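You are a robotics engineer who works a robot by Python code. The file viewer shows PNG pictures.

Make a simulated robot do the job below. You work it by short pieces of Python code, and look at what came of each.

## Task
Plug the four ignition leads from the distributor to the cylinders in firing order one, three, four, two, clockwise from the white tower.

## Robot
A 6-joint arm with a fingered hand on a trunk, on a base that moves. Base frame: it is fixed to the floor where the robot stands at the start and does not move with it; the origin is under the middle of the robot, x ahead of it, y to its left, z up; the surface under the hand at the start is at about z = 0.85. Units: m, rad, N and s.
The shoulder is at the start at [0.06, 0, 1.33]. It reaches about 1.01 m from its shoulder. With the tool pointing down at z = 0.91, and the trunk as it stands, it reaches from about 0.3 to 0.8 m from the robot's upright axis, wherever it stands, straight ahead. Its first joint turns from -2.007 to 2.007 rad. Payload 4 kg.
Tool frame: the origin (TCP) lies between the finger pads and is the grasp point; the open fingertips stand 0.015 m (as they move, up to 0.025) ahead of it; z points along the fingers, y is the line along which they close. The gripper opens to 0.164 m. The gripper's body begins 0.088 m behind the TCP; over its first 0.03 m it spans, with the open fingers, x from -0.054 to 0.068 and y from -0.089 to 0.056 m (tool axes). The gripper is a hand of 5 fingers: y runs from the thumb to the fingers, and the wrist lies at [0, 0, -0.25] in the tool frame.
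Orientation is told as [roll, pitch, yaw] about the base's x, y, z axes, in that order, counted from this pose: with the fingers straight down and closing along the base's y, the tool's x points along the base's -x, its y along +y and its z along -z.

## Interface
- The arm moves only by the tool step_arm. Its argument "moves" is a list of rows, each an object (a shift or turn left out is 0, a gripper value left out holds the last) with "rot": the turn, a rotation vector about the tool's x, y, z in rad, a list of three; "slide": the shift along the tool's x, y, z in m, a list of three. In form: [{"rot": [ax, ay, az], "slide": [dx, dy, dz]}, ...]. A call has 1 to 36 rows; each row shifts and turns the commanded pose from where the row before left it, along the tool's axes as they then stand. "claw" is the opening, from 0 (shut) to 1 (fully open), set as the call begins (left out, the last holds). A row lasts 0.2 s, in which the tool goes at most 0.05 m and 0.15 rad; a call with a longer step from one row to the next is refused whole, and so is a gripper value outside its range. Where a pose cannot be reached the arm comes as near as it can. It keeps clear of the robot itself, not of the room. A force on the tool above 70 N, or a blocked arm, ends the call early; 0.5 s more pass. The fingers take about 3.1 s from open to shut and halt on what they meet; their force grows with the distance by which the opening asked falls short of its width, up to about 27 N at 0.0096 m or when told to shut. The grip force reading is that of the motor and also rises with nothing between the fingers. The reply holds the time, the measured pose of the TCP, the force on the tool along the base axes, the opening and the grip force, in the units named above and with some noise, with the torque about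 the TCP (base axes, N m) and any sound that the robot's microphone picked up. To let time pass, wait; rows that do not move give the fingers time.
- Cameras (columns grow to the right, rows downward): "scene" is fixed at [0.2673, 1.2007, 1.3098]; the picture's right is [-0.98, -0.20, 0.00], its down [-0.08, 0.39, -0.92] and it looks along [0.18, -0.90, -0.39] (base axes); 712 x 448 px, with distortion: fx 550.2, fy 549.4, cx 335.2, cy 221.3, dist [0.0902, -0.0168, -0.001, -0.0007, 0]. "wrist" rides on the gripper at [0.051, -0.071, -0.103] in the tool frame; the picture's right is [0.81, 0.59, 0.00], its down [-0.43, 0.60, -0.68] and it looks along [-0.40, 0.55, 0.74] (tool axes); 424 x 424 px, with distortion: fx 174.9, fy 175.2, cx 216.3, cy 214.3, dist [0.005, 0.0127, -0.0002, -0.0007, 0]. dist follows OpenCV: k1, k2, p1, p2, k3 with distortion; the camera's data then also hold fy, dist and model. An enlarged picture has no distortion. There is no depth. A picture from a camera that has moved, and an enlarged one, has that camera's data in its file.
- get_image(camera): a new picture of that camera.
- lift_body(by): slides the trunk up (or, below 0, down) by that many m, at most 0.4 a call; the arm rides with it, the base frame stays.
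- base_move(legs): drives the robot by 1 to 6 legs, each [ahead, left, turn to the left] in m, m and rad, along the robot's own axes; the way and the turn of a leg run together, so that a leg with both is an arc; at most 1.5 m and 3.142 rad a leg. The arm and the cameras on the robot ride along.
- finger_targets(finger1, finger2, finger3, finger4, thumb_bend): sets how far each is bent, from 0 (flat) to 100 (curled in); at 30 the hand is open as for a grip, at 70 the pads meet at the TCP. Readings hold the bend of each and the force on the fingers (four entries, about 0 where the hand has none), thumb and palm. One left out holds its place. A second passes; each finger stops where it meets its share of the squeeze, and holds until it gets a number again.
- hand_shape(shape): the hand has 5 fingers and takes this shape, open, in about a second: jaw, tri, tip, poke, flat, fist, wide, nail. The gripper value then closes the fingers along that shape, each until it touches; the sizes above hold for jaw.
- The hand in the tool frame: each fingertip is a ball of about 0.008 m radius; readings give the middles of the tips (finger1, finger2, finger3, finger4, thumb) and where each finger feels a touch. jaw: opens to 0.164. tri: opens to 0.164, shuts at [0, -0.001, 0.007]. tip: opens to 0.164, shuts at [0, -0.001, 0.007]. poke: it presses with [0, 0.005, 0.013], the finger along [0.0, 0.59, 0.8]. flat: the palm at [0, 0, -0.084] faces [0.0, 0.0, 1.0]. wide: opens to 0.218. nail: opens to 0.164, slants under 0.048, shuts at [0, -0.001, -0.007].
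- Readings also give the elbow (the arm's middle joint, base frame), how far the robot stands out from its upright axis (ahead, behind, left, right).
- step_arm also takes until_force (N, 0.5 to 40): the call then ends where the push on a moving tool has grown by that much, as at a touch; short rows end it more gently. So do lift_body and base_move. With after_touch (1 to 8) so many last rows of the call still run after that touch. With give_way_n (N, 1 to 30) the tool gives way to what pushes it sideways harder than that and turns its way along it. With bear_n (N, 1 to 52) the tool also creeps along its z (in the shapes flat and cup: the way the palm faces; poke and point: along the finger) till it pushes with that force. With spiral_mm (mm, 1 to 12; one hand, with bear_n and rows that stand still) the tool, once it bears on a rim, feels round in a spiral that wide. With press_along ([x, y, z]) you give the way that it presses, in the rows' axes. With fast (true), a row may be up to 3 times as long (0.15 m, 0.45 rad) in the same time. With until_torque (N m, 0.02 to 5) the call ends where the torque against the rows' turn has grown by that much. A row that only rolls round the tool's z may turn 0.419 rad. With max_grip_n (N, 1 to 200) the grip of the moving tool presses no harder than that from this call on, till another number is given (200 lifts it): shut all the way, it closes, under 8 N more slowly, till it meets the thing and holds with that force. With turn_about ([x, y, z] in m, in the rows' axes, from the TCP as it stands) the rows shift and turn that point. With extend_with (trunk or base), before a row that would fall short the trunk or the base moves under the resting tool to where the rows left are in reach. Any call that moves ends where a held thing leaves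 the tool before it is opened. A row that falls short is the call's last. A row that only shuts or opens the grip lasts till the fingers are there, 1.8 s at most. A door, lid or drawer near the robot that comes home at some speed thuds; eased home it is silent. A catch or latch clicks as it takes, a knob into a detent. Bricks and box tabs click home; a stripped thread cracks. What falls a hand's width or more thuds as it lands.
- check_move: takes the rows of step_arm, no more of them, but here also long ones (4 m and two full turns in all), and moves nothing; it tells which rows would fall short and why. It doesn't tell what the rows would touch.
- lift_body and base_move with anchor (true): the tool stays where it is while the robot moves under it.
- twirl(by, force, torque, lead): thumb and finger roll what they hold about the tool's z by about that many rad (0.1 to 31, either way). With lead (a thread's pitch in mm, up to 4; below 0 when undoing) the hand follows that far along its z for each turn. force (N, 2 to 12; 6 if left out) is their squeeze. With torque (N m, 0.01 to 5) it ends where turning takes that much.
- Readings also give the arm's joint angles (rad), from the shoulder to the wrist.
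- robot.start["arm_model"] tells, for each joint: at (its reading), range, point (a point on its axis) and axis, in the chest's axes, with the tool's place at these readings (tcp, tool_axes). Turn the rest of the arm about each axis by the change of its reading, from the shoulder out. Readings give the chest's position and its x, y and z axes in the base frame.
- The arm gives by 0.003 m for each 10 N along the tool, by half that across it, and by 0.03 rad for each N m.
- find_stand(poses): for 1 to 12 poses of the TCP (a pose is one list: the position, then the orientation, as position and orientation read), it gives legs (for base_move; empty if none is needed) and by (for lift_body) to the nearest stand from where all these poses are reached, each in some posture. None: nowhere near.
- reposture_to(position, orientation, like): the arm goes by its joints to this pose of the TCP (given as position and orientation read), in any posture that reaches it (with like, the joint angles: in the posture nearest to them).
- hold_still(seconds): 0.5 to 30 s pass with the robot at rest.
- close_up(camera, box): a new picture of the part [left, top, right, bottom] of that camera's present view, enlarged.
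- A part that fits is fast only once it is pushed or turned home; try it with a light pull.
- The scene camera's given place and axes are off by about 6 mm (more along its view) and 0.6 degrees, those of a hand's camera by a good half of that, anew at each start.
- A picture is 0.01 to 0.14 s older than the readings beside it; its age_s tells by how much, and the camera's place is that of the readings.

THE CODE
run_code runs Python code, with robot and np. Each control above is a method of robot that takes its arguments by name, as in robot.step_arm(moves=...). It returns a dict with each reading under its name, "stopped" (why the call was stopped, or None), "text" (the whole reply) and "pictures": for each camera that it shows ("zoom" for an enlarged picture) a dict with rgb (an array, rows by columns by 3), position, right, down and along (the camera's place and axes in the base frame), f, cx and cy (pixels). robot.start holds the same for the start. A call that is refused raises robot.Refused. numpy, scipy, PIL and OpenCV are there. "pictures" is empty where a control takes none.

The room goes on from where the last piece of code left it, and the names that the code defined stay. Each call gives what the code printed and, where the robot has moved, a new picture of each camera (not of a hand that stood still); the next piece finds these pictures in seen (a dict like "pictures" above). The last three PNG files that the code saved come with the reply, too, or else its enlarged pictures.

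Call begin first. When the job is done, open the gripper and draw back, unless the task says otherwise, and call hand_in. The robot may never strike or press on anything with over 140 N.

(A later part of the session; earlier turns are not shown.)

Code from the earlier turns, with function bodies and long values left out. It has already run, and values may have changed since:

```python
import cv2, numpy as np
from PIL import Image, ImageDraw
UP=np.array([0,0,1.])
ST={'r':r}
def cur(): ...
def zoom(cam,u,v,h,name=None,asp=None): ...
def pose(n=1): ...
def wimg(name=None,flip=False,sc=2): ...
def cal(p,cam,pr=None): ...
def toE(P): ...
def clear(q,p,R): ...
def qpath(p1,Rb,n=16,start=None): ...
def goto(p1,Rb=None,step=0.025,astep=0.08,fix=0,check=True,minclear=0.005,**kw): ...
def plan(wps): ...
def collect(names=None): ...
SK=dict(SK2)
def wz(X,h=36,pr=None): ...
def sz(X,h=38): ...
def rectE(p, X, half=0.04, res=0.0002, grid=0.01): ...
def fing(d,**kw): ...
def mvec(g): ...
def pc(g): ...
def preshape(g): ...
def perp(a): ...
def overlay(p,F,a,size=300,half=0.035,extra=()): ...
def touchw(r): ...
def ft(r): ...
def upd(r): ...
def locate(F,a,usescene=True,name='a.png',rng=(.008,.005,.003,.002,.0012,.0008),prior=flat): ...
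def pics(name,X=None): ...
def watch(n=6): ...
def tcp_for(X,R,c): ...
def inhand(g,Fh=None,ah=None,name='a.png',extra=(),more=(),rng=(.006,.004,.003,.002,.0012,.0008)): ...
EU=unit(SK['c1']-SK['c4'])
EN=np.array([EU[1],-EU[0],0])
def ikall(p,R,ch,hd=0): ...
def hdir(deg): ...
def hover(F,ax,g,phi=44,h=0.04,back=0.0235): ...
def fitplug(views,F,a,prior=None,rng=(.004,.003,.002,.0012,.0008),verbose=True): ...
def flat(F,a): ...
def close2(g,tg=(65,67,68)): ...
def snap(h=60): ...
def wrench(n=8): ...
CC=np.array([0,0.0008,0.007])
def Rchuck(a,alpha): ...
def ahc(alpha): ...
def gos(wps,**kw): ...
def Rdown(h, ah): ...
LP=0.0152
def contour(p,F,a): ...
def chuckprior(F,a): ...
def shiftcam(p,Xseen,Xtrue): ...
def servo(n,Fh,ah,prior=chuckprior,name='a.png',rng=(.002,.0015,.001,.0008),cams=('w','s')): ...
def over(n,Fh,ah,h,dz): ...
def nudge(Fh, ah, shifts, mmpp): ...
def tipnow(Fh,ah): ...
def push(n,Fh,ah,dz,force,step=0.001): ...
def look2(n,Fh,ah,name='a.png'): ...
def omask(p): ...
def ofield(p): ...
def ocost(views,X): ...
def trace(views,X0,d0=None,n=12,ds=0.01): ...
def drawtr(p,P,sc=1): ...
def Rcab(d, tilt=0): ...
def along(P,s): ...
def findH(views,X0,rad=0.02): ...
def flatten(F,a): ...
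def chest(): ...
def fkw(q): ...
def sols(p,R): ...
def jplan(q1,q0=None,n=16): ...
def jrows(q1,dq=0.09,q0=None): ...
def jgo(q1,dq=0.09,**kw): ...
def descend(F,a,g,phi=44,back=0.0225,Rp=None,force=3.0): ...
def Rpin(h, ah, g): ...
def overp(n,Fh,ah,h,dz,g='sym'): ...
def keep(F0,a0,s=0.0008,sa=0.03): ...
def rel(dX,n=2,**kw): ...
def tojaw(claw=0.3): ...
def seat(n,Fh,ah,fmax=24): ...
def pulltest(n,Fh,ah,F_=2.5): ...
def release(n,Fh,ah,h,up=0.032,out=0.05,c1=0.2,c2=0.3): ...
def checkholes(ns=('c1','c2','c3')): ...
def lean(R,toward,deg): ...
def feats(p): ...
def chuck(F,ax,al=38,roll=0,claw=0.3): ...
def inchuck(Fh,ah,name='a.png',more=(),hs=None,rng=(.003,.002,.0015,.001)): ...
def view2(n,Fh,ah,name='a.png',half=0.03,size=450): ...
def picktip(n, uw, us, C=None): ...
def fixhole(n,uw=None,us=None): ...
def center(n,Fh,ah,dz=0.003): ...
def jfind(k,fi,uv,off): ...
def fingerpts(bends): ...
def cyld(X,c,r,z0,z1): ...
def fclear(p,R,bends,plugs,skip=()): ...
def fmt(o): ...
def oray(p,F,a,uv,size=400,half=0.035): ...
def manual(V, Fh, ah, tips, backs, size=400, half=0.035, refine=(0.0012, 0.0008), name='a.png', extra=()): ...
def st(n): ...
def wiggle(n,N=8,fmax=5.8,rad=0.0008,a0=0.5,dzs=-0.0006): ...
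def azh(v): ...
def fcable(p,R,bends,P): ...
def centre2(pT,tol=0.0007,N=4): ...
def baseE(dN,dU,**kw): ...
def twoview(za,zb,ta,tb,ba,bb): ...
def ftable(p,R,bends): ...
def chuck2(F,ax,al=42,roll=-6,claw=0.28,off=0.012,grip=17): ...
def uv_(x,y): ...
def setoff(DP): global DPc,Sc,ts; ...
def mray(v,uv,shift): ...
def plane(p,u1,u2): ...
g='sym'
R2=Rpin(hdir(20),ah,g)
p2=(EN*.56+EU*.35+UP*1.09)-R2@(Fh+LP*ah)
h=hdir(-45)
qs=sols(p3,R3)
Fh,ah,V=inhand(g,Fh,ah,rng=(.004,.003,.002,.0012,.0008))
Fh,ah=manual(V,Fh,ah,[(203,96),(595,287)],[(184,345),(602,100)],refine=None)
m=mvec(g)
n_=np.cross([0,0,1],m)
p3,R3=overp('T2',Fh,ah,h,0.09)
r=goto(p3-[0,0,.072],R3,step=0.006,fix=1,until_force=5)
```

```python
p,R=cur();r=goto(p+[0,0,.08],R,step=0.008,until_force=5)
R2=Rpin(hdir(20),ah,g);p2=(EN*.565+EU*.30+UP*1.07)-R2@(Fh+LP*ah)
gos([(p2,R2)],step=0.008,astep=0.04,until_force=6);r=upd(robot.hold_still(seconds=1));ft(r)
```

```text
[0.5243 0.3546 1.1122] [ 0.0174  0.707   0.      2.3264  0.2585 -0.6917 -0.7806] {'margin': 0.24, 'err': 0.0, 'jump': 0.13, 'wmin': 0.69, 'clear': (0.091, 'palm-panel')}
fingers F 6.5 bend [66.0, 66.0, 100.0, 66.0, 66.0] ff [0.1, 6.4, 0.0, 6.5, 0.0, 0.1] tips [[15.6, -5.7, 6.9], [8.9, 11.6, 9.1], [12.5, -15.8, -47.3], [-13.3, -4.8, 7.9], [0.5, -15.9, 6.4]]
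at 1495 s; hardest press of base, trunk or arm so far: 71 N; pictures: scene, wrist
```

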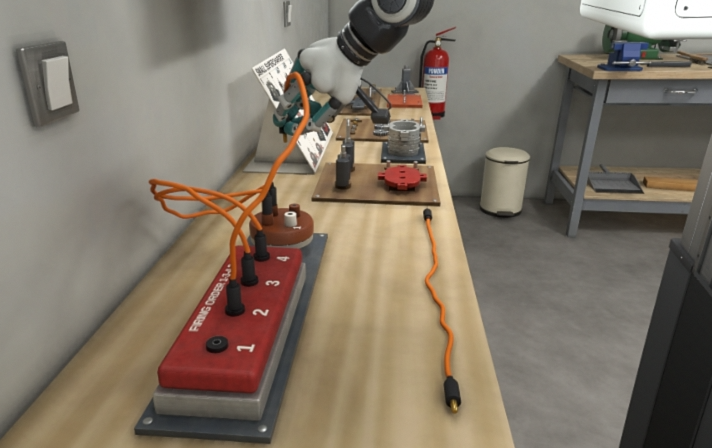

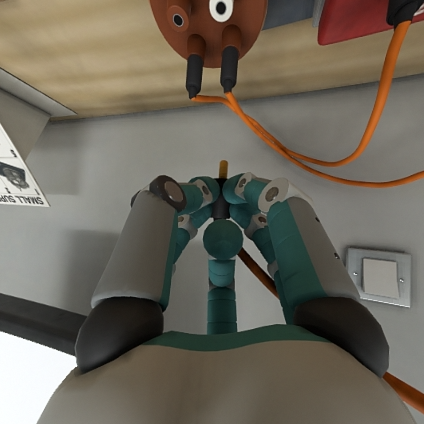

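```python
R2=Rpin(hdir(58),ah,g);p2=(EN*.56+EU*.33+UP*1.08)-R2@(Fh+LP*ah)
gos([(p2,R2)],step=0.008,astep=0.04,until_force=6);r=upd(robot.hold_still(seconds=1.5));ft(r)
```

```text
[0.5196 0.3894 1.1222] [-0.3032  0.7479  0.      2.1115  1.5033 -0.7368 -1.1411] {'margin': 0.24, 'err': 0.0, 'jump': 0.09, 'wmin': 0.68, 'clear': (0.109, 'palm-panel')}
fingers F 6.6 bend [66.0, 66.0, 100.0, 66.0, 66.0] ff [0.1, 6.5, 0.0, 6.5, 0.1, 0.0] tips [[15.6, -5.7, 6.9], [8.9, 11.6, 9.1], [12.5, -15.8, -47.3], [-13.3, -4.8, 7.9], [0.5, -15.9, 6.4]]
at 1500 s; hardest press of base, trunk or arm so far: 71 N; pictures: scene, wrist
```

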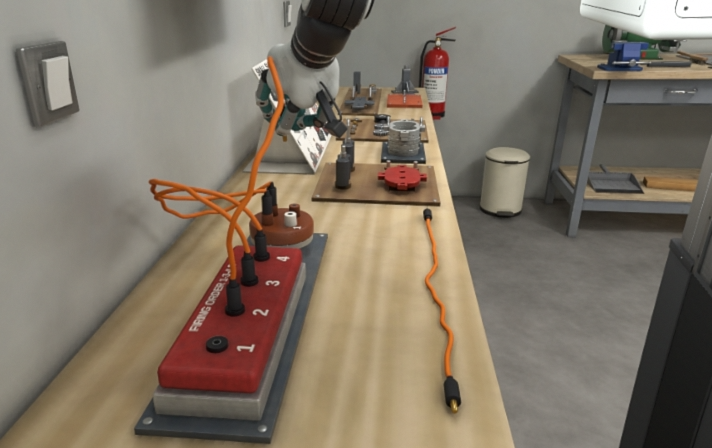

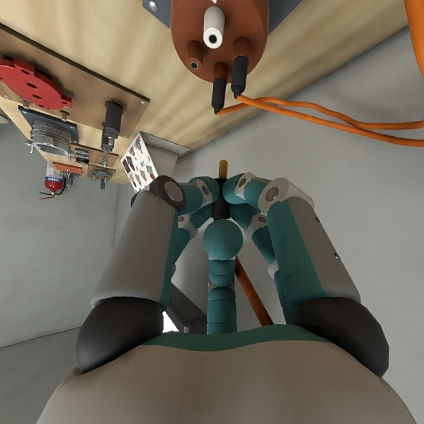

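```python
R2=Rpin(hdir(70),ah,g);p2=(EN*.61+EU*.36+UP*1.10)-R2@(Fh+LP*ah)
gos([(p2,R2)],step=0.006,astep=0.03,until_force=5);r=upd(robot.hold_still(seconds=1.5));ft(r);print(r['mean force'])
```

```text
[0.5682 0.4251 1.1422] [-0.3556  0.8228  0.      1.8206  1.9384 -0.8685 -1.4152] {'margin': 0.47, 'err': 0.0, 'jump': 0.03, 'wmin': 0.74, 'clear': (0.134, 'palm-switch')}
fingers F 6.5 bend [66.0, 66.0, 100.0, 66.0, 66.0] ff [0.1, 6.5, 0.0, 6.4, 0.0, 0.0] tips [[15.6, -5.7, 6.9], [8.9, 11.6, 9.1], [12.5, -15.8, -47.3], [-13.3, -4.8, 7.9], [0.5, -15.9, 6.4]]
[-0.06, -0.14, -0.58]
at 1504 s; hardest press of base, trunk or arm so far: 71 N; pictures: scene, wrist
```

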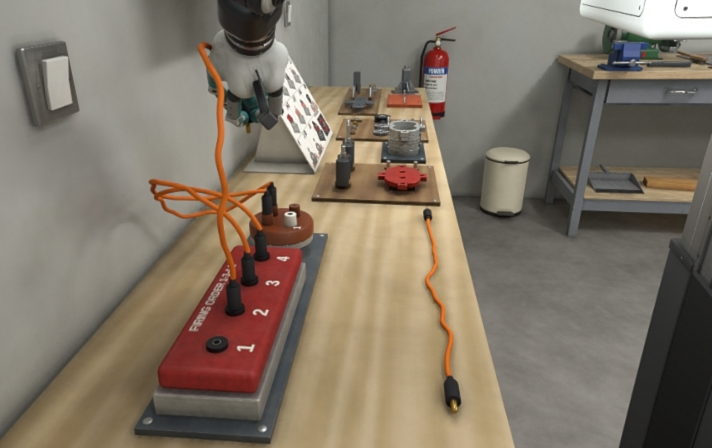

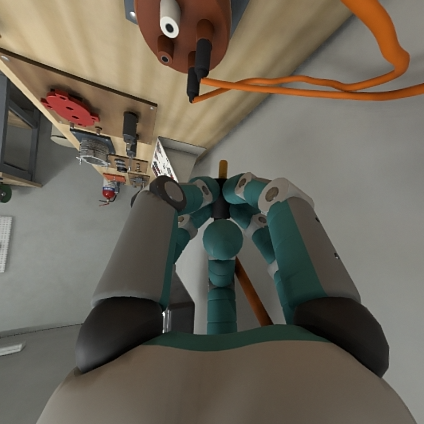

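```python
R2=Rpin(hdir(5),ah,g);p2=(EN*.63+EU*.36+UP*1.08)-R2@(Fh+LP*ah)
gos([(p2,R2)],step=0.006,astep=0.04,until_force=5);r=upd(robot.hold_still(seconds=1.5));ft(r);print(r['mean force'])
```

```text
[0.5831 0.418  1.1222] [-0.0185  0.7214  0.      2.1854  0.0053 -0.5617 -0.7434] {'margin': 0.38, 'err': 0.0, 'jump': 0.14, 'wmin': 0.56, 'clear': (0.095, 'palm-panel')}
fingers F 6.4 bend [66.0, 66.0, 100.0, 66.0, 66.0] ff [0.0, 6.5, 0.1, 6.2, 0.0, 0.0] tips [[15.6, -5.7, 6.9], [8.9, 11.6, 9.1], [12.6, -17.4, -47.0], [-13.3, -4.8, 7.9], [0.5, -15.9, 6.4]]
[0.03, -0.28, -0.09]
at 1512 s; hardest press of base, trunk or arm so far: 71 N; pictures: scene, wrist
```

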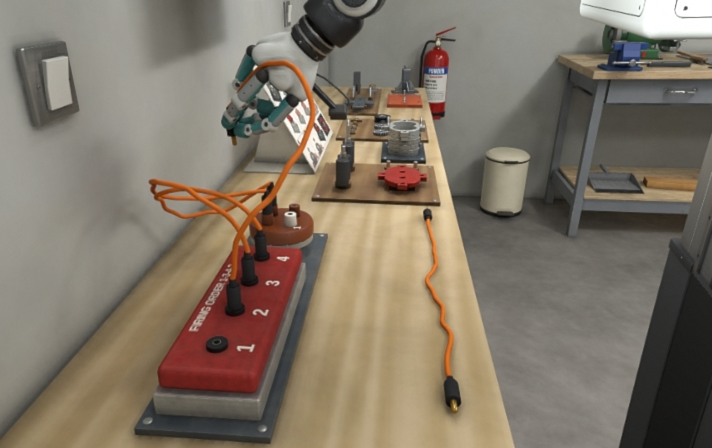

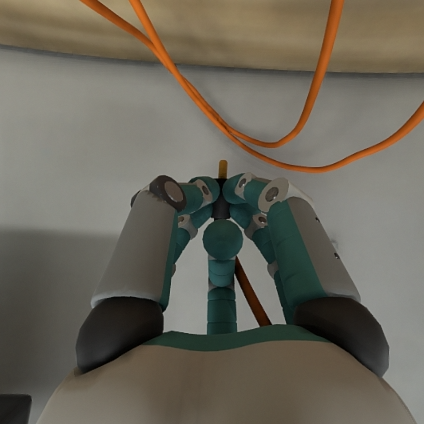

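```python
h=hdir(-48)
p3,R3=overp('T2',Fh,ah,h,0.09)
Rm=Rpin(hdir(-15),ah,g);pm=(EN*.58+EU*.29+UP*1.06)-Rm@(Fh+LP*ah)
gos([(pm,Rm),(p3,R3)],step=0.008,astep=0.04,until_force=6)
r=goto(p3-[0,0,.082],R3,step=0.006,fix=1,until_force=5);ft(r);print(r['ft_force'])
view2('T2',Fh,ah,half=0.03)
```

```text
[0.5408 0.3403 1.1022] [ 0.3415  0.7751  0.      2.1832 -0.8495 -0.665  -0.5485] {'margin': 0.36, 'err': 0.0, 'jump': 0.06, 'wmin': 0.57, 'clear': (0.074, 'palm-panel')}
[0.5314 0.2907 1.0708] [ 0.5575  0.9684  0.      1.8137 -1.841  -0.8326 -0.246 ] {'margin': 0.4, 'err': 0.0, 'jump': 0.07, 'wmin': 0.67, 'clear': (0.08, 'palm-panel')}
fingers F 6.6 bend [66.0, 66.0, 100.0, 66.0, 66.0] ff [0.0, 6.4, 0.1, 6.4, 0.1, 0.1] tips [[15.6, -5.7, 6.9], [8.9, 11.6, 9.1], [12.6, -17.4, -47.0], [-13.3, -4.8, 7.9], [0.5, -15.9, 6.4]]
[-0.9, 0.3, 0.3]
w hole 0.82 [1.6 0.8 0. ]
  mark [258.  95.]
  mark [227. 196.]
s hole 0.89 [-0.3  0.3  0. ]
  mark [253. 345.]
  mark [226. 252.]
tip-hole [ 3.3 -0.3  9.6]
at 1528 s; hardest press of base, trunk or arm so far: 71 N; pictures: scene, wrist, a.png
```

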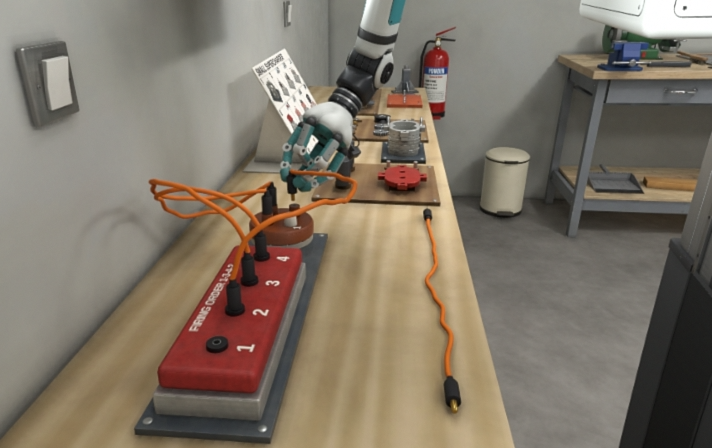

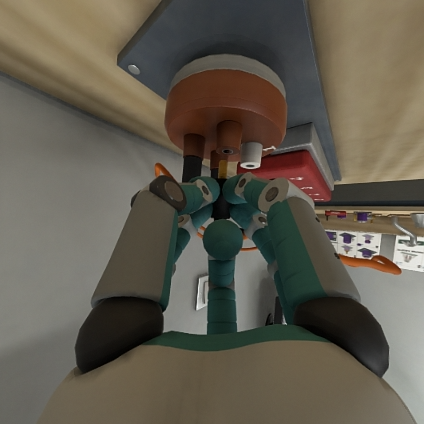

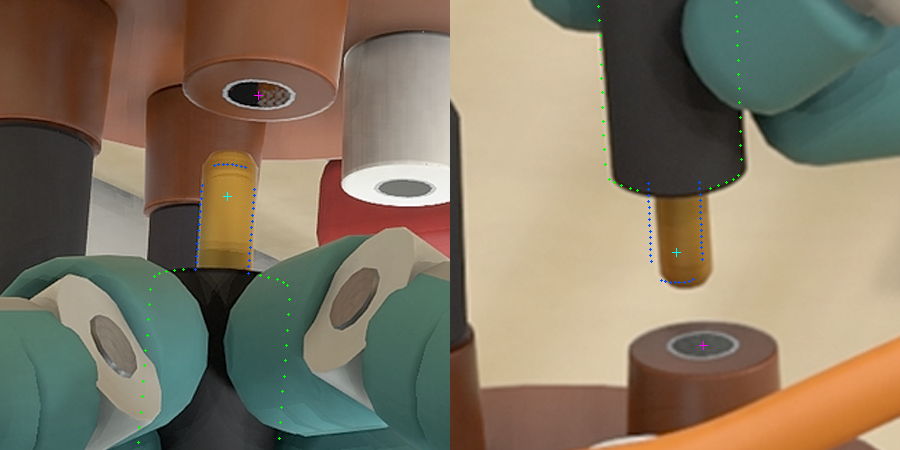

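```python
Fh,ah=picktip('T2',(227,186),(685,258),C=Fh-0.024*ah)
center('T2',Fh,ah,0.003)
view2('T2',Fh,ah,half=0.03)
```

```text
miss mm [0.24 0.24] Fh [ 0.0098 -0.01    0.0258] ah [ 0.4981 -0.5485  0.6716] alpha 47.8 tip-hole [ 2.5 -1.5  8.5] axis [-0.02   -0.0324 -0.9993]
e [ 2.5 -1.5  5.6]
e [-0.2 -0.1 -0.1]
w hole 0.63 [-0.2 -1.4  0. ]
  mark [230. 148.]
  mark [227. 196.]
s hole 0.75 [-0.1  0.1  0. ]
  mark [227. 295.]
  mark [227. 251.]
tip-hole [-0.2 -0.1  2.9]
at 1532 s; hardest press of base, trunk or arm so far: 71 N; pictures: scene, wrist, a.png
```

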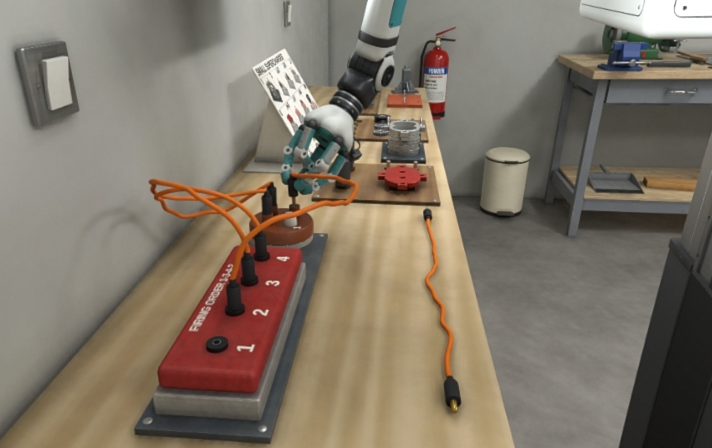

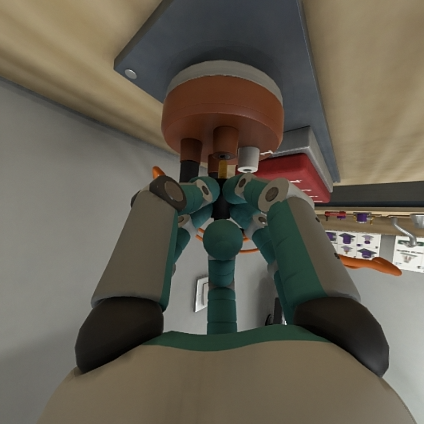

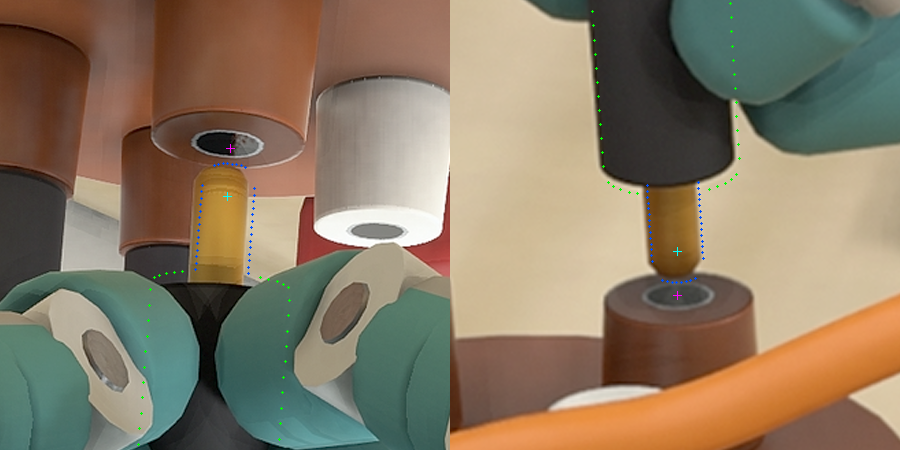

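```python
fixhole('T2',(228,143))
Fh,ah=picktip('T2',(220,201),(673,247),C=Fh-0.024*ah)
r=push('T2',Fh,ah,-0.008,3)
ok=wiggle('T2',9,fmax=5.3,rad=0.0006,dzs=-0.0007)
view2('T2',Fh,ah,half=0.03)
```

```text
miss mm [0.29 0.29] Fh [ 0.009  -0.0095  0.0254] ah [ 0.4847 -0.5462  0.6832] alpha 46.9 tip-hole [0.5 0.2 3.8] axis [-0.0039 -0.0246 -0.9997]
tip-hole mm [-0.4  1.2 -4.2] F [0.16, -0.54, 0.65] ff [0.0, 6.3, 0.0, 6.7, 0.0, 0.0]
[-0.5  1.3 -4.3] [0.03, -0.18, 0.91] [0.0, 6.3, 0.0, 6.7, 0.0, 0.0] [66.0, 66.0, 100.0, 66.0, 66.0]
[-1.4  0.1 -3.8] [-0.28, 0.2, 1.17] [0.1, 6.7, 0.0, 6.8, 0.0, 0.0] [66.0, 66.0, 100.0, 66.0, 66.0]
[-0.2  1.3 -4.6] [-0.7, 0.11, 1.18] [0.9, 4.8, 0.1, 4.5, 0.0, 0.1] [66.0, 66.0, 100.0, 67.0, 66.0]
[ 0.2 -0.  -5.6] [-0.11, -0.34, 1.78] [0.0, 5.4, 0.0, 5.7, 0.0, 0.0] [66.0, 66.0, 100.0, 65.0, 66.0]
[-0.1 -0.3 -5.7] [-0.02, -0.25, 2.74] [0.0, 6.3, 0.0, 6.3, 0.1, 0.0] [66.0, 66.0, 100.0, 65.0, 66.0]
[ 1.1 -0.4 -5.9] [-0.38, -0.37, 3.66] [0.0, 6.9, 0.0, 6.5, 0.0, 0.0] [66.0, 66.0, 100.0, 65.0, 66.0]
[-0.8 -0.2 -6.8] [0.11, -0.27, 4.49] [0.0, 7.0, 0.1, 6.9, 0.0, 0.0] [66.0, 66.0, 100.0, 65.0, 66.0]
[ 0.8 -0.4 -8.9] [-0.71, -0.2, 4.75] [0.1, 2.6, 0.0, 2.1, 0.1, 0.0] [66.0, 67.0, 100.0, 65.0, 66.0]
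pinch weak
w hole 0.31 [-0.7 -2.1  0. ]
  mark [228. 238.]
  mark [227. 196.]
s hole 0.34 [-0.1  0.1  0. ]
  mark [229. 214.]
  mark [226. 251.]
tip-hole [ 0.6 -0.3 -8.9]
at 1544 s; hardest press of base, trunk or arm so far: 71 N; pictures: scene, wrist, a.png
```

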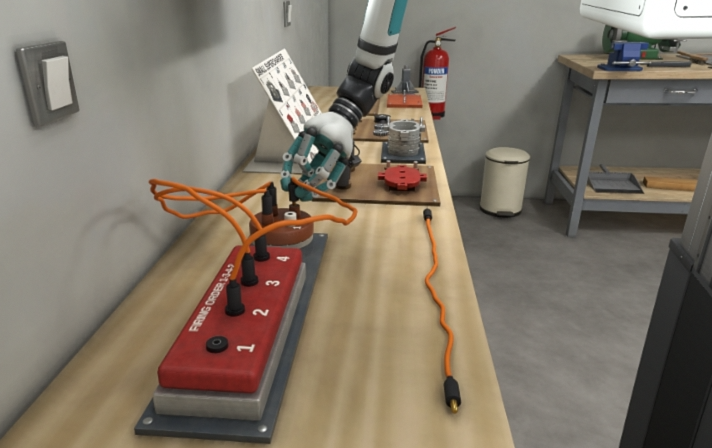

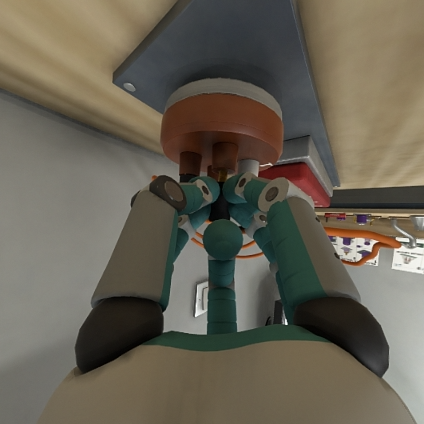

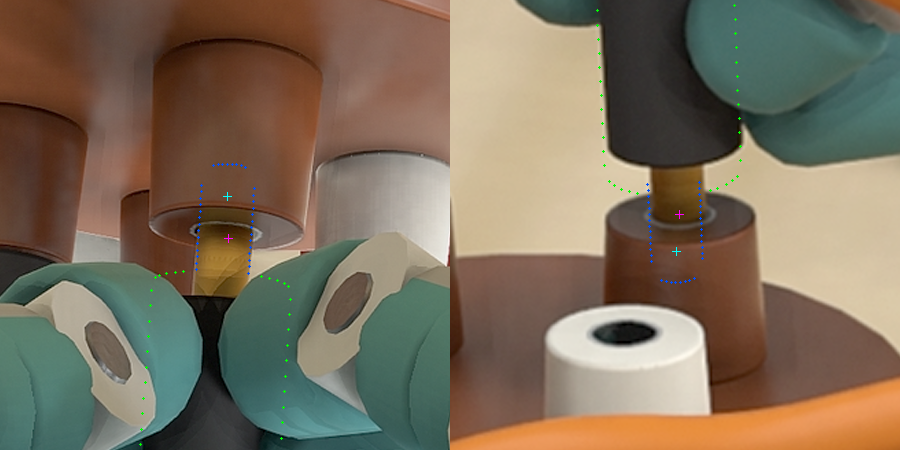

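```python
Fh=Fh-0.0033*ah
r=fing({1:68,3:68});ft(r)
ok=wiggle('T2',9,fmax=5.5,rad=0.0009,dzs=-0.0006,a0=2.0)
view2('T2',Fh,ah,half=0.03)
```

```text
fingers F 6.9 bend [66.0, 66.0, 100.0, 67.0, 66.0] ff [0.0, 7.0, 0.1, 7.2, 0.0, 0.1] tips [[15.6, -5.7, 6.9], [8.4, 13.3, 7.4], [12.6, -17.4, -47.0], [-13.6, -3.4, 6.6], [0.5, -15.9, 6.4]]
[ 1.3  1.2 -6.3] [0.05, -1.11, -1.31] [0.0, 6.9, 0.0, 6.9, 0.1, 0.1] [66.0, 66.0, 100.0, 67.0, 66.0]
[ 0.  -0.1 -6.7] [0.58, -0.42, -0.38] [0.1, 6.7, 0.0, 7.1, 0.1, 0.1] [66.0, 66.0, 100.0, 67.0, 66.0]
[-0.3 -0.9 -6.1] [0.54, -0.44, 0.89] [0.0, 6.8, 0.0, 7.3, 0.0, 0.0] [66.0, 65.0, 100.0, 67.0, 66.0]
[-0.5 -0.8 -6.5] [0.59, -0.32, 1.85] [0.1, 6.8, 0.0, 7.6, 0.0, 0.1] [66.0, 65.0, 100.0, 67.0, 66.0]
[-1.5 -1.1 -8.5] [0.38, -0.01, 2.17] [0.0, 7.2, 0.0, 7.5, 0.0, 0.0] [66.0, 65.0, 100.0, 67.0, 66.0]
[ 1.2 -0.2 -7.6] [-1.32, -0.36, 3.45] [0.0, 7.7, 0.0, 7.3, 0.1, 0.0] [66.0, 65.0, 100.0, 67.0, 66.0]
[ 0.9 -0.1 -7.7] [-0.57, -0.75, 3.24] [0.0, 7.6, 0.0, 7.5, 0.0, 0.0] [66.0, 65.0, 100.0, 67.0, 66.0]
[ 0.8 -0.2 -7.6] [0.17, -0.88, 4.25] [0.1, 7.1, 0.0, 8.3, 0.0, 0.0] [66.0, 65.0, 100.0, 67.0, 66.0]
[-1.9 -0.8 -9.7] [0.54, -1.03, 4.31] [0.0, 7.1, 0.1, 8.5, 0.0, 0.0] [66.0, 65.0, 100.0, 67.0, 66.0]
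[-0.1 -0.9 -9.5] [-0.67, -1.05, 4.99] [0.1, 7.7, 0.0, 7.9, 0.0, 0.0] [66.0, 65.0, 100.0, 67.0, 66.0]
w hole 0.27 [-2.2 -2.7  0. ]
  mark [226. 244.]
  mark [227. 196.]
s hole 0.29 [-0.2  0.1  0. ]
  mark [222. 211.]
  mark [226. 251.]
tip-hole [-0.1 -0.9 -9.5]
at 1556 s; hardest press of base, trunk or arm so far: 71 N; pictures: scene, wrist, a.png
```

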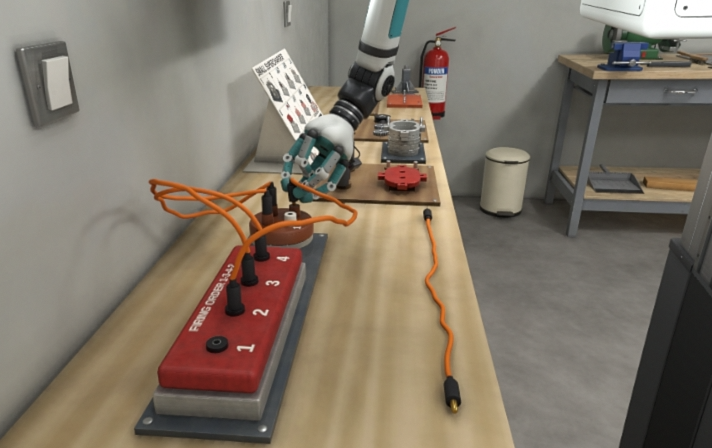

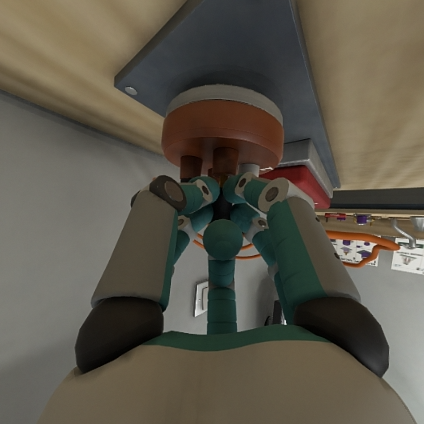

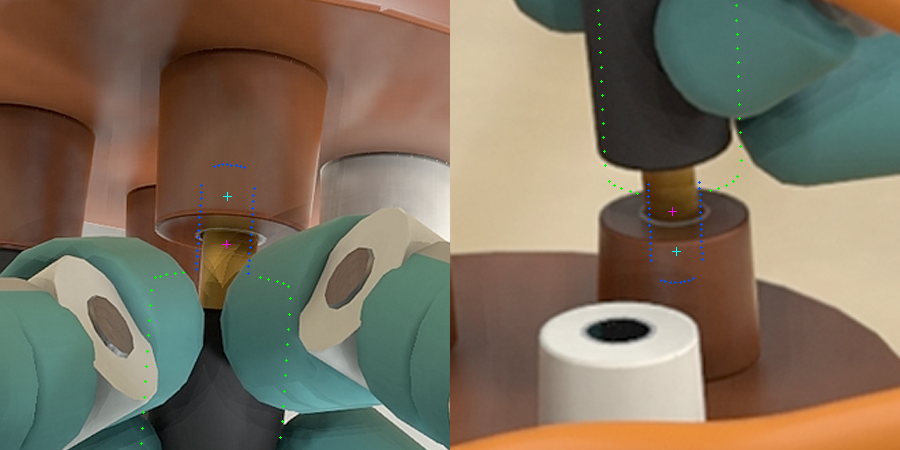

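```python
Fh=Fh-0.0033*ah
rel(h*0.0022+[0,0,.0008],2);e,f=st('T2')
view2('T2',Fh,ah,half=0.035)
```

```text
[-1.6 -2.5 -5.6] [0.98, -0.95, 3.41] [0.0, 6.8, 0.0, 8.0, 0.1, 0.1] [66.0, 65.0, 100.0, 67.0, 66.0]
w hole 0.3 [-0.9 -1.3  0. ]
  mark [225. 219.]
  mark [227. 200.]
s hole 0.29 [-0.1  0.1  0. ]
  mark [211. 239.]
  mark [226. 248.]
tip-hole [-1.6 -2.5 -5.6]
at 1559 s; hardest press of base, trunk or arm so far: 71 N; pictures: scene, wrist, a.png
```

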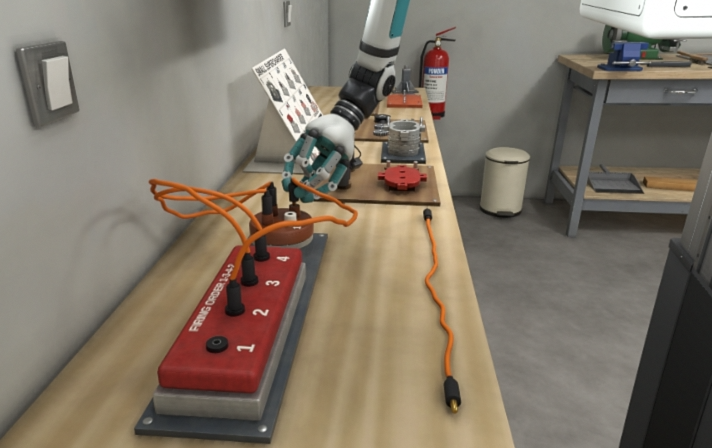

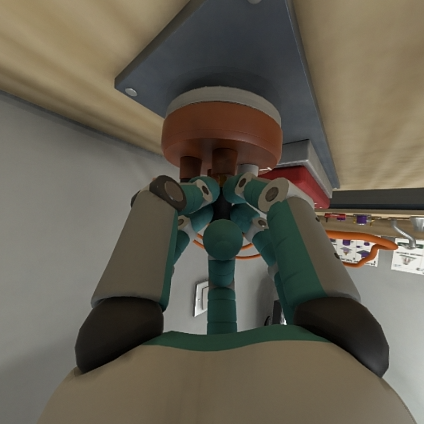

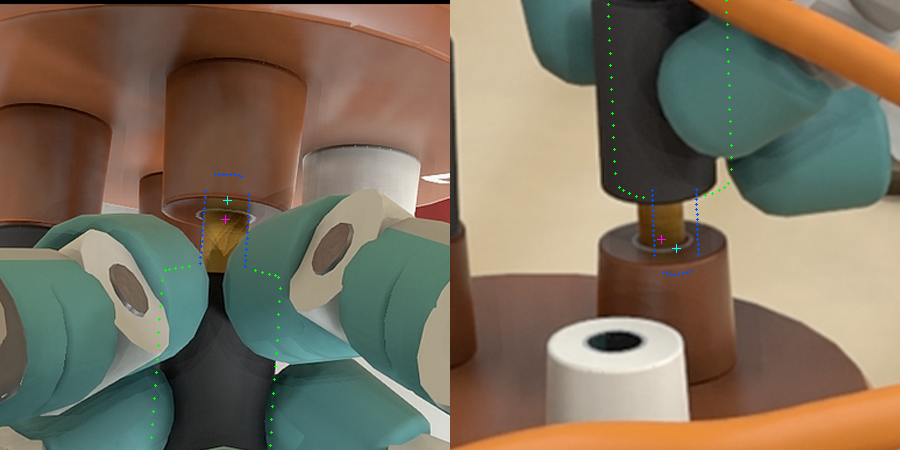

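```python
p,R=cur();e=tipnow(Fh,ah)-SK['T2'];Fh=Fh+R.T@(np.array([0.0006,0.0006,-0.0058])-e)
ok=wiggle('T2',8,fmax=5.0,rad=0.0008,dzs=-0.0005,a0=3.5)
view2('T2',Fh,ah,half=0.035)
```

```text
[ 0.6  0.6 -5.8] [0.75, -0.38, 3.7] [0.0, 6.8, 0.0, 8.1, 0.1, 0.0] [66.0, 65.0, 100.0, 67.0, 66.0]
[ 1.3 -0.7 -6.5] [0.44, -0.4, 2.75] [0.1, 6.9, 0.0, 7.9, 0.0, 0.0] [66.0, 65.0, 100.0, 67.0, 66.0]
[-0.7  0.6 -7.8] [1.09, -0.61, 3.29] [0.1, 6.6, 0.0, 8.2, 0.0, 0.0] [66.0, 65.0, 100.0, 67.0, 66.0]
[ 0.2 -0.8 -7.1] [0.5, -0.26, 2.29] [0.1, 7.1, 0.0, 7.4, 0.1, 0.0] [66.0, 65.0, 100.0, 67.0, 66.0]
[ 0.2  0.9 -8.6] [0.59, -0.32, 2.67] [0.0, 6.9, 0.0, 7.3, 0.1, 0.0] [66.0, 65.0, 100.0, 67.0, 66.0]
[ 0.2  0.9 -8.6] [0.04, -0.24, 2.74] [0.0, 7.0, 0.0, 7.3, 0.0, 0.1] [66.0, 65.0, 100.0, 67.0, 66.0]
[-0.2 -1.3 -8.2] [0.51, -0.22, 2.45] [0.0, 6.9, 0.0, 7.3, 0.1, 0.1] [66.0, 65.0, 100.0, 67.0, 66.0]
[-0.2  0.1 -9.6] [1.04, -0.67, 2.76] [0.0, 6.6, 0.1, 7.6, 0.0, 0.1] [66.0, 65.0, 100.0, 67.0, 66.0]
[ -0.   -0.2 -10.1] [0.45, -0.78, 3.7] [0.0, 7.2, 0.1, 7.7, 0.0, 0.0] [66.0, 65.0, 100.0, 67.0, 66.0]
w hole 0.11 [-2.2 -1.7  0. ]
  mark [223. 244.]
  mark [227. 200.]
s hole 0.32 [-0.2  0.2  0. ]
  mark [224. 208.]
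  mark [226. 247.]
tip-hole [ -0.   -0.2 -10.1]
at 1569 s; hardest press of base, trunk or arm so far: 71 N; pictures: scene, wrist, a.png
```

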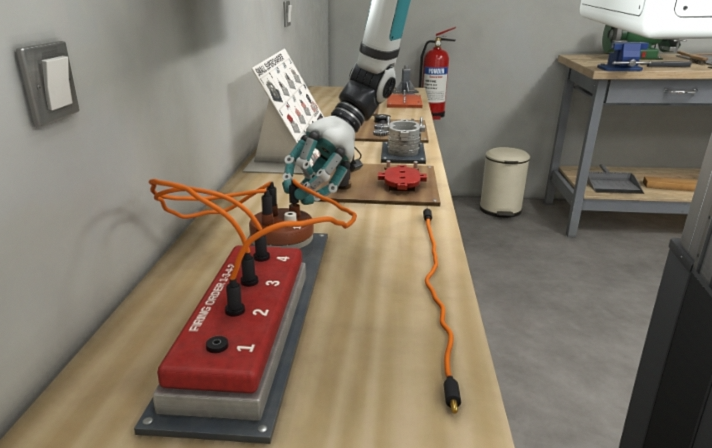

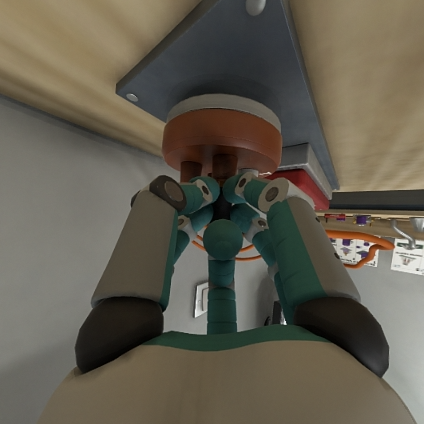

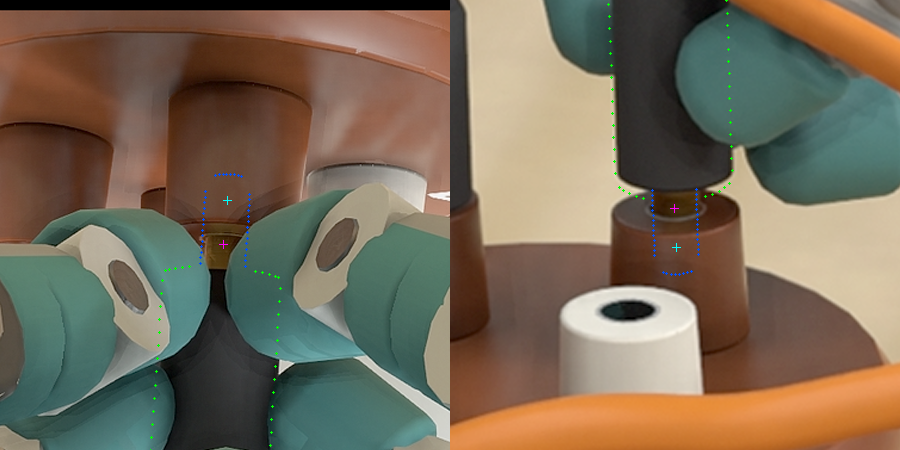

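```python
ok=wiggle('T2',3,fmax=5.0,rad=0.0004,dzs=-0.0007,a0=0.5)
rel([0,0,.001],1)
r=fing({1:61,3:61});ft(r);e,f=st('T2')
p,R=cur()
r=goto(p+[0,0,.004]+h*0.015,R,step=0.003,check=False,until_force=4)
r=goto(p+[0,0,.010]+h*0.05,R,step=0.004,check=False,until_force=4);ft(r)
r=goto(p+[0,0,.03]+h*0.08,R,step=0.006,until_force=4)
pr=pose(2);a_=wz(SK['T2']+[0,0,.025],70,pr);b_=sz(SK['T2']+[0,0,.02],50)
Image.fromarray(np.hstack([a_['rgb'],b_['rgb'][:424,60:-60]])).save('a.png')
```

```text
[ -0.   -0.2 -10.1] [0.52, -0.18, 3.64] [0.0, 7.2, 0.1, 7.7, 0.1, 0.0] [66.0, 65.0, 100.0, 67.0, 66.0]
[ 1.  -1.2 -9.9] [0.34, -0.28, 4.45] [0.0, 7.4, 0.0, 7.7, 0.0, 0.0] [66.0, 65.0, 100.0, 67.0, 66.0]
[  1.1  -0.7 -10.1] [0.76, -0.97, 4.95] [0.1, 7.4, 0.0, 7.9, 0.1, 0.1] [66.0, 65.0, 100.0, 67.0, 66.0]
[  0.2  -0.1 -11.4] [0.93, -1.0, 3.8] [0.1, 5.1, 0.0, 5.5, 0.1, 0.0] [66.0, 69.0, 100.0, 66.0, 66.0]
fingers F 0.1 bend [66.0, 62.0, 100.0, 61.0, 66.0] ff [0.0, 0.0, 0.0, 0.0, 0.0, 0.0] tips [[15.9, -4.3, 7.0], [14.9, 19.8, 4.9], [12.6, -17.4, -47.0], [-24.7, -6.8, 7.1], [0.1, -17.1, 6.2]]
[ -0.3   1.  -12. ] [0.2, -0.23, 0.01] [0.0, 0.1, 0.0, 0.1, 0.0, 0.0] [66.0, 62.0, 100.0, 61.0, 66.0]
fingers F 0.0 bend [66.0, 61.0, 100.0, 61.0, 66.0] ff [0.0, 0.2, 0.0, 0.0, 0.0, 0.0] tips [[15.9, -4.3, 7.0], [15.8, 20.8, 5.9], [12.6, -17.4, -47.0], [-24.7, -6.8, 7.1], [0.1, -17.1, 6.2]]
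at 1582 s; hardest press of base, trunk or arm so far: 71 N; pictures: scene, wrist, a.png
```

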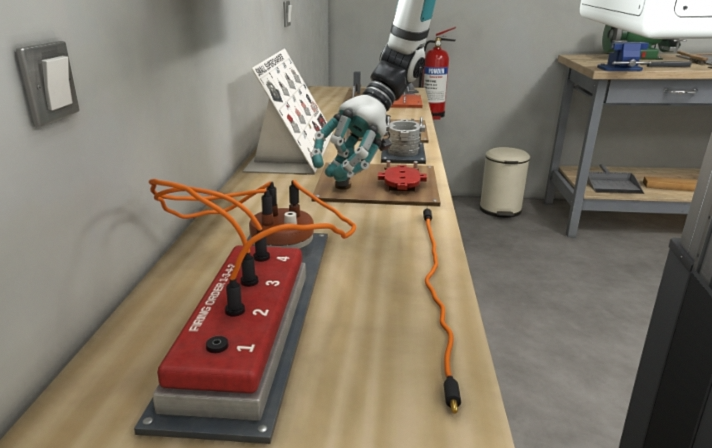

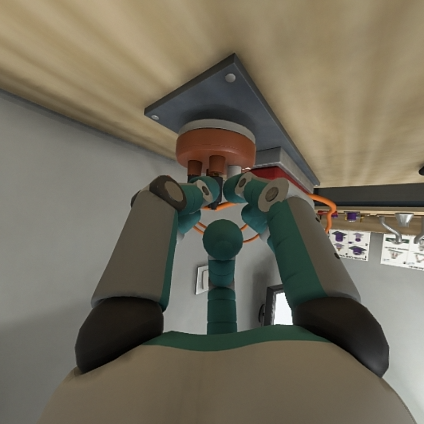

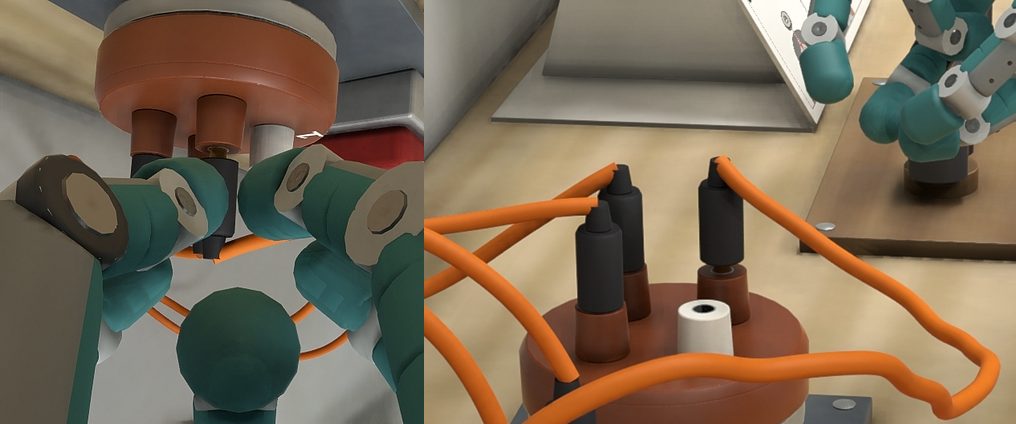

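```python
p,R=cur();r=goto(p+[0,0,.085],R,step=0.012,until_force=6)
tojaw(0.27)
r=upd(robot.lift_body(by=-0.145,anchor=True));print(r['chest position'],toE(r['position']),r['joint angles'])
PR=pose(3);Wb=cal(wimg(),'wrist',PR);zs2=cal(zoom('scene',300,225,60),'scene')
PA=trace([Wb,zs2],SK['T2']+[0,0,.047],None,n=12,ds=0.01);print(toE(PA)[::2],azh(PA[4]-PA[0]))
Image.fromarray(np.hstack([drawtr(Wb,PA),drawtr(zs2,PA)[:424]])).save('b.png')
for al in (12,19,26):
    a_2=ahc(al);F_=CC+0.019*a_2;print(al)
    for dg in (-20,-12,-6,0,6,12):
        p,R=over('T2',F_,a_2,hdir(dg),-0.0105);p2,_=over('T2',F_,a_2,hdir(dg),-0.0155);q=sols(p+[0,0,.045],R)[0]
        print('  ',dg,[fmt(fclear(p,R,[b]*5,['T4','T3'],['T2'])) for b in (59,66)],fmt(fclear(p2,R,[67]*5,['T4','T3'],['T2'])),'cable',[fcable(p+[0,0,dz],R,[59]*5,PA) for dz in (.022,0)],fcable(p,R,[66]*5,PA),q[4:].round(2),clear(q,p+[0,0,.045],R))
```

```text
jaw F 0.1 bend [59.0, 59.0, 59.0, 60.0, 59.0] ff [0.1, 0.0, 0.0, 0.0, 0.1, 0.0] tips [[29.2, -9.1, 6.8], [16.8, 24.3, 7.2], [-17.3, 24.1, 7.2], [-27.4, -9.0, 5.7], [0.1, -29.9, 5.9]]
[-0.0498, 0.4105, 1.2959] [[0.501  0.1783 1.0773]] [0.726, 0.6, 0.0, 1.948, -2.126, -1.0, -0.024]
[[0.5629 0.246  0.9857]
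 [0.5483 0.2561 0.9765]
 [0.5333 0.2671 0.9692]
 [0.5175 0.2776 0.9631]
 [0.5022 0.2899 0.9594]
 [0.4871 0.3028 0.9576]
 [0.4762 0.3194 0.9557]] 35.390693992807385
12
   -20 ['T4 -3.0/2', 'T4  1.7/2'] T4  1.2/2 cable ['  1.6/0', ' -2.8/0']  -6.1/0 [ 0.3   0.48 -0.97] (0.014, 'arm-panel')
   -12 ['T4  1.3/2', 'T4  5.6/2'] T4  4.2/2 cable ['  4.3/0', '  2.2/0']  -2.6/0 [ 0.26  0.45 -0.79] (0.016, 'arm-panel')
   -6 ['T3  0.2/1', 'T4  7.8/2'] T4  6.7/2 cable ['  6.6/0', '  5.9/0']   0.1/0 [ 0.22  0.43 -0.64] (0.017, 'arm-panel')
   0 ['T3  0.8/1', 'T4 10.0/1'] T4  9.3/1 cable ['  7.1/4', '  9.6/0']   2.8/0 [ 0.17  0.41 -0.48] (0.017, 'arm-panel')
   6 ['T3  2.9/1', 'T4  7.7/1'] T4  6.7/1 cable ['  4.5/4', '  6.6/4']   0.9/4 [ 0.11  0.4  -0.32] (0.017, 'arm-panel')
   12 ['T4  1.2/1', 'T4  5.6/1'] T4  4.2/1 cable ['  1.8/4', '  2.9/4']  -1.8/4 [ 0.05  0.39 -0.15] (0.017, 'arm-panel')
19
   -20 ['T4 -1.0/2', 'T4  4.6/2'] T4  4.4/2 cable ['  0.8/0', ' -2.6/0']  -6.3/0 [ 0.63  0.39 -1.32] (0.043, 'arm-panel')
   -12 ['T4  2.8/2', 'T4  8.0/2'] T4  7.1/2 cable ['  3.7/0', '  2.1/0']  -2.8/0 [ 0.6   0.33 -1.15] (0.046, 'arm-panel')
   -6 ['T3  4.3/1', 'T4 10.0/2'] T4  9.2/2 cable ['  6.2/0', '  5.9/0']  -0.1/0 [ 0.55  0.29 -0.98] (0.048, 'arm-panel')
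   0 ['T3  4.1/1', 'T4 11.9/1'] T4 11.4/1 cable ['  6.0/4', '  9.5/0']   2.6/0 [ 0.46  0.26 -0.79] (0.048, 'arm-panel')
   6 ['T3  5.2/1', 'T4  9.9/1'] T4  9.2/1 cable ['  3.2/4', '  7.7/4']   1.9/4 [ 0.34  0.23 -0.55] (0.048, 'arm-panel')
   12 ['T4  2.8/1', 'T4  8.0/1'] T4  7.1/1 cable ['  0.4/4', '  4.0/4']  -0.8/4 [ 0.17  0.21 -0.27] (0.048, 'arm-panel')
26
   -20 ['T4  1.0/2', 'T4  8.0/2'] T4  7.3/2 cable ['  0.3/0', ' -3.9/0']  -8.2/0 [ 1.07  0.37 -1.79] (0.072, 'arm-panel')
   -12 ['T4  4.2/2', 'T4 10.2/2'] T4  9.7/2 cable ['  3.4/0', '  2.2/0']  -3.5/0 [ 1.16  0.29 -1.73] (0.077, 'arm-panel')
   -6 ['T4  6.9/2', 'T4 11.9/2'] T4 11.6/2 cable ['  5.9/0', '  5.9/0']  -0.1/0 [ 1.22  0.23 -1.68] (0.078, 'arm-panel')
   0 ['T3  8.2/1', 'T4 13.6/1'] T4 13.5/1 cable ['  5.5/4', '  9.6/0']   2.6/0 [ 1.28  0.17 -1.62] (0.079, 'arm-panel')
   6 ['T4  6.9/1', 'T4 11.9/1'] T4 11.6/1 cable ['  2.7/4', '  9.3/4']   3.4/4 [ 1.33  0.11 -1.55] (0.079, 'arm-panel')
   12 ['T4  4.2/1', 'T4 10.2/1'] T4  9.7/1 cable [' -0.0/4', '  4.8/4']   0.8/4 [ 1.3   0.05 -1.4 ] (0.079, 'arm-panel')
at 1601 s; hardest press of base, trunk or arm so far: 71 N; pictures: scene, wrist, b.png
```

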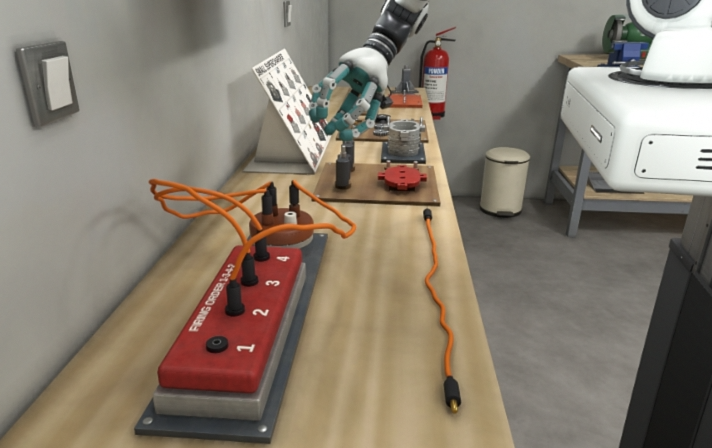

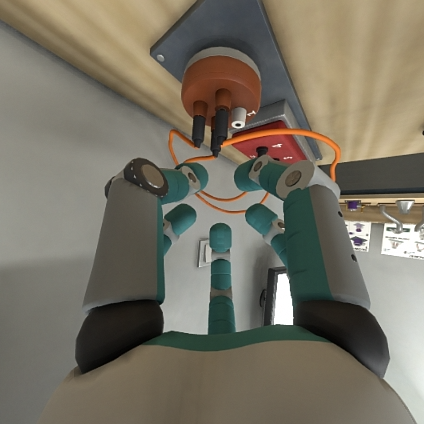

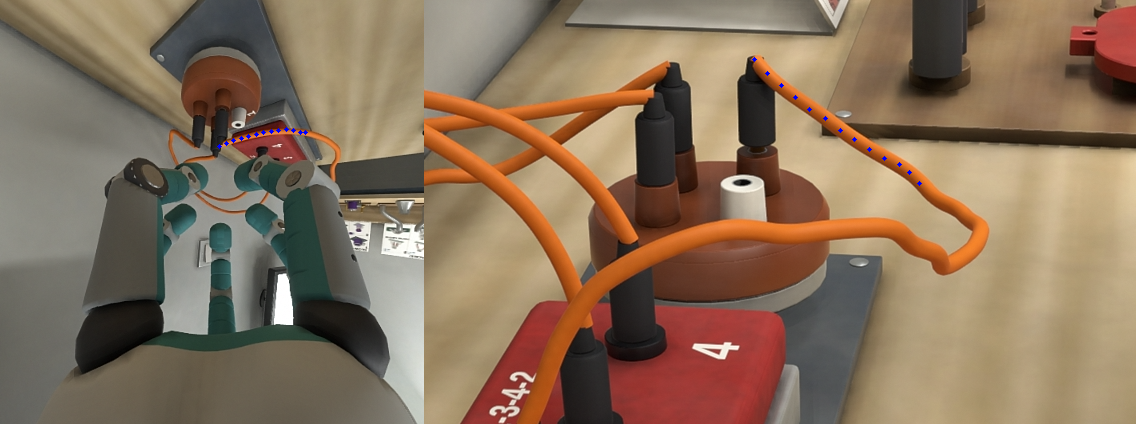

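```python
h=hdir(0);ah=ahc(17);Fh=CC+0.019*ah
pC,RC=over('T2',Fh,ah,h,-0.0100)
# first turn the tilted hand round to face the wall, then pitch it in the arm's plane
Rm=Rdown(hdir(12),ahc(45));pm=EN*.54+EU*.245+UP*1.075
gos([(pm,Rm)],step=0.012,astep=0.06,until_force=8)
q1=sols(pC+[0,0,.075]+h*0.02,RC)[0];print(ST['r']['joint angles'],q1)
r=jgo(q1,dq=0.06,until_force=10)
r=goto(pC+[0,0,.045],RC,step=0.008,fix=1,until_force=6)
look2('T2',Fh,ah)
```

```text
[0.5141 0.2955 1.075 ] [ 0.2705  0.3541  0.      2.4136 -0.285  -0.419   0.1448] {'margin': 0.15, 'err': 0.0, 'jump': 0.17, 'wmin': 0.42, 'clear': (0.119, 'palm-panel')}
[0.272, 0.347, 0.0, 2.417, -0.293, -0.412, 0.15] [ 0.2644  0.4582  0.      2.0912  0.3254  0.3313 -0.6613]
jplan [ 0.2644  0.4582  0.      2.0912  0.3254  0.3313 -0.6613] margin 0.47 (0.058, 'arm-panel') tcp lo [0.5345 0.2179 1.0435] hi [0.5401 0.246  1.0774]
q err [ 0.0006 -0.0022  0.      0.0048  0.0026 -0.0053 -0.0037]
at 1615 s; hardest press of base, trunk or arm so far: 71 N; pictures: scene, wrist, a.png
```

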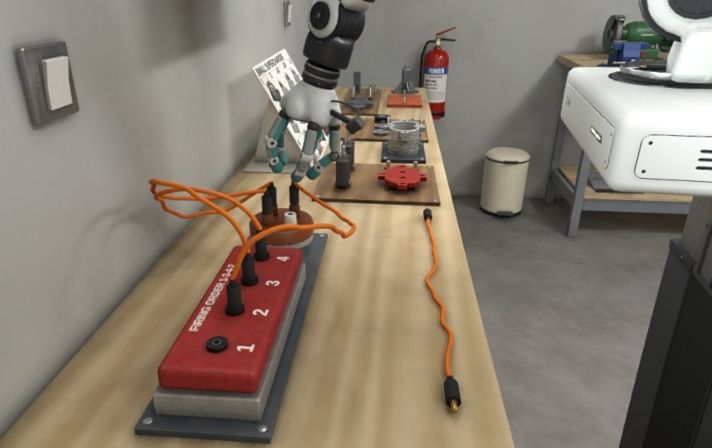

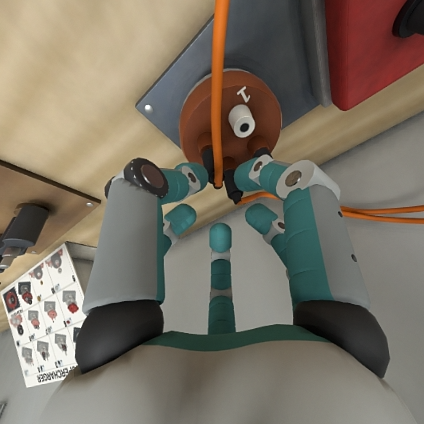

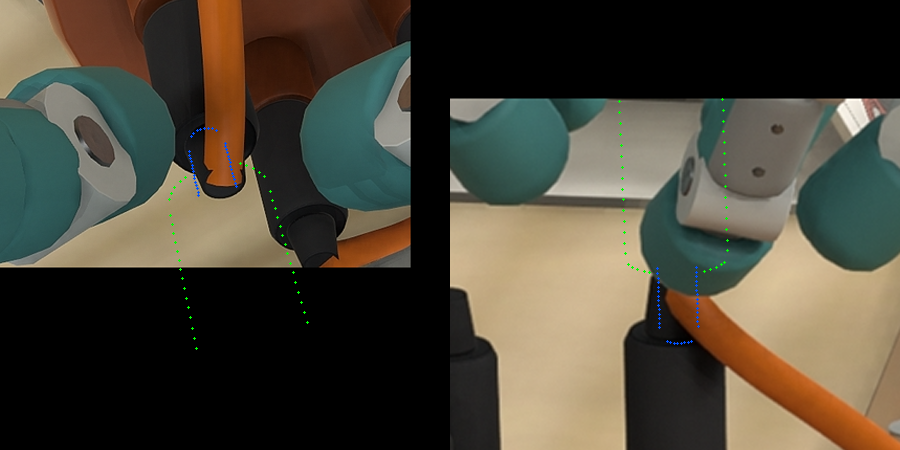

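```python
r=goto(pC+[0,0,.001],RC,step=0.004,until_force=3,check=False);r=upd(robot.hold_still(seconds=0.5));print(r['mean force'],r['finger forces'])
centre2(pC)
look2('T2',Fh,ah)
```

```text
[0.01, -0.16, -0.02] [0.0, 0.1, 0.0, 0.0, 0.0, 0.0]
e [0.9 0.3 0.3]
e [ 1.4 -1.6 -1.2]
e [-2.3  0.9  0.4]
e [1.1 0.2 0.3]
at 1625 s; hardest press of base, trunk or arm so far: 71 N; pictures: scene, wrist, a.png
```

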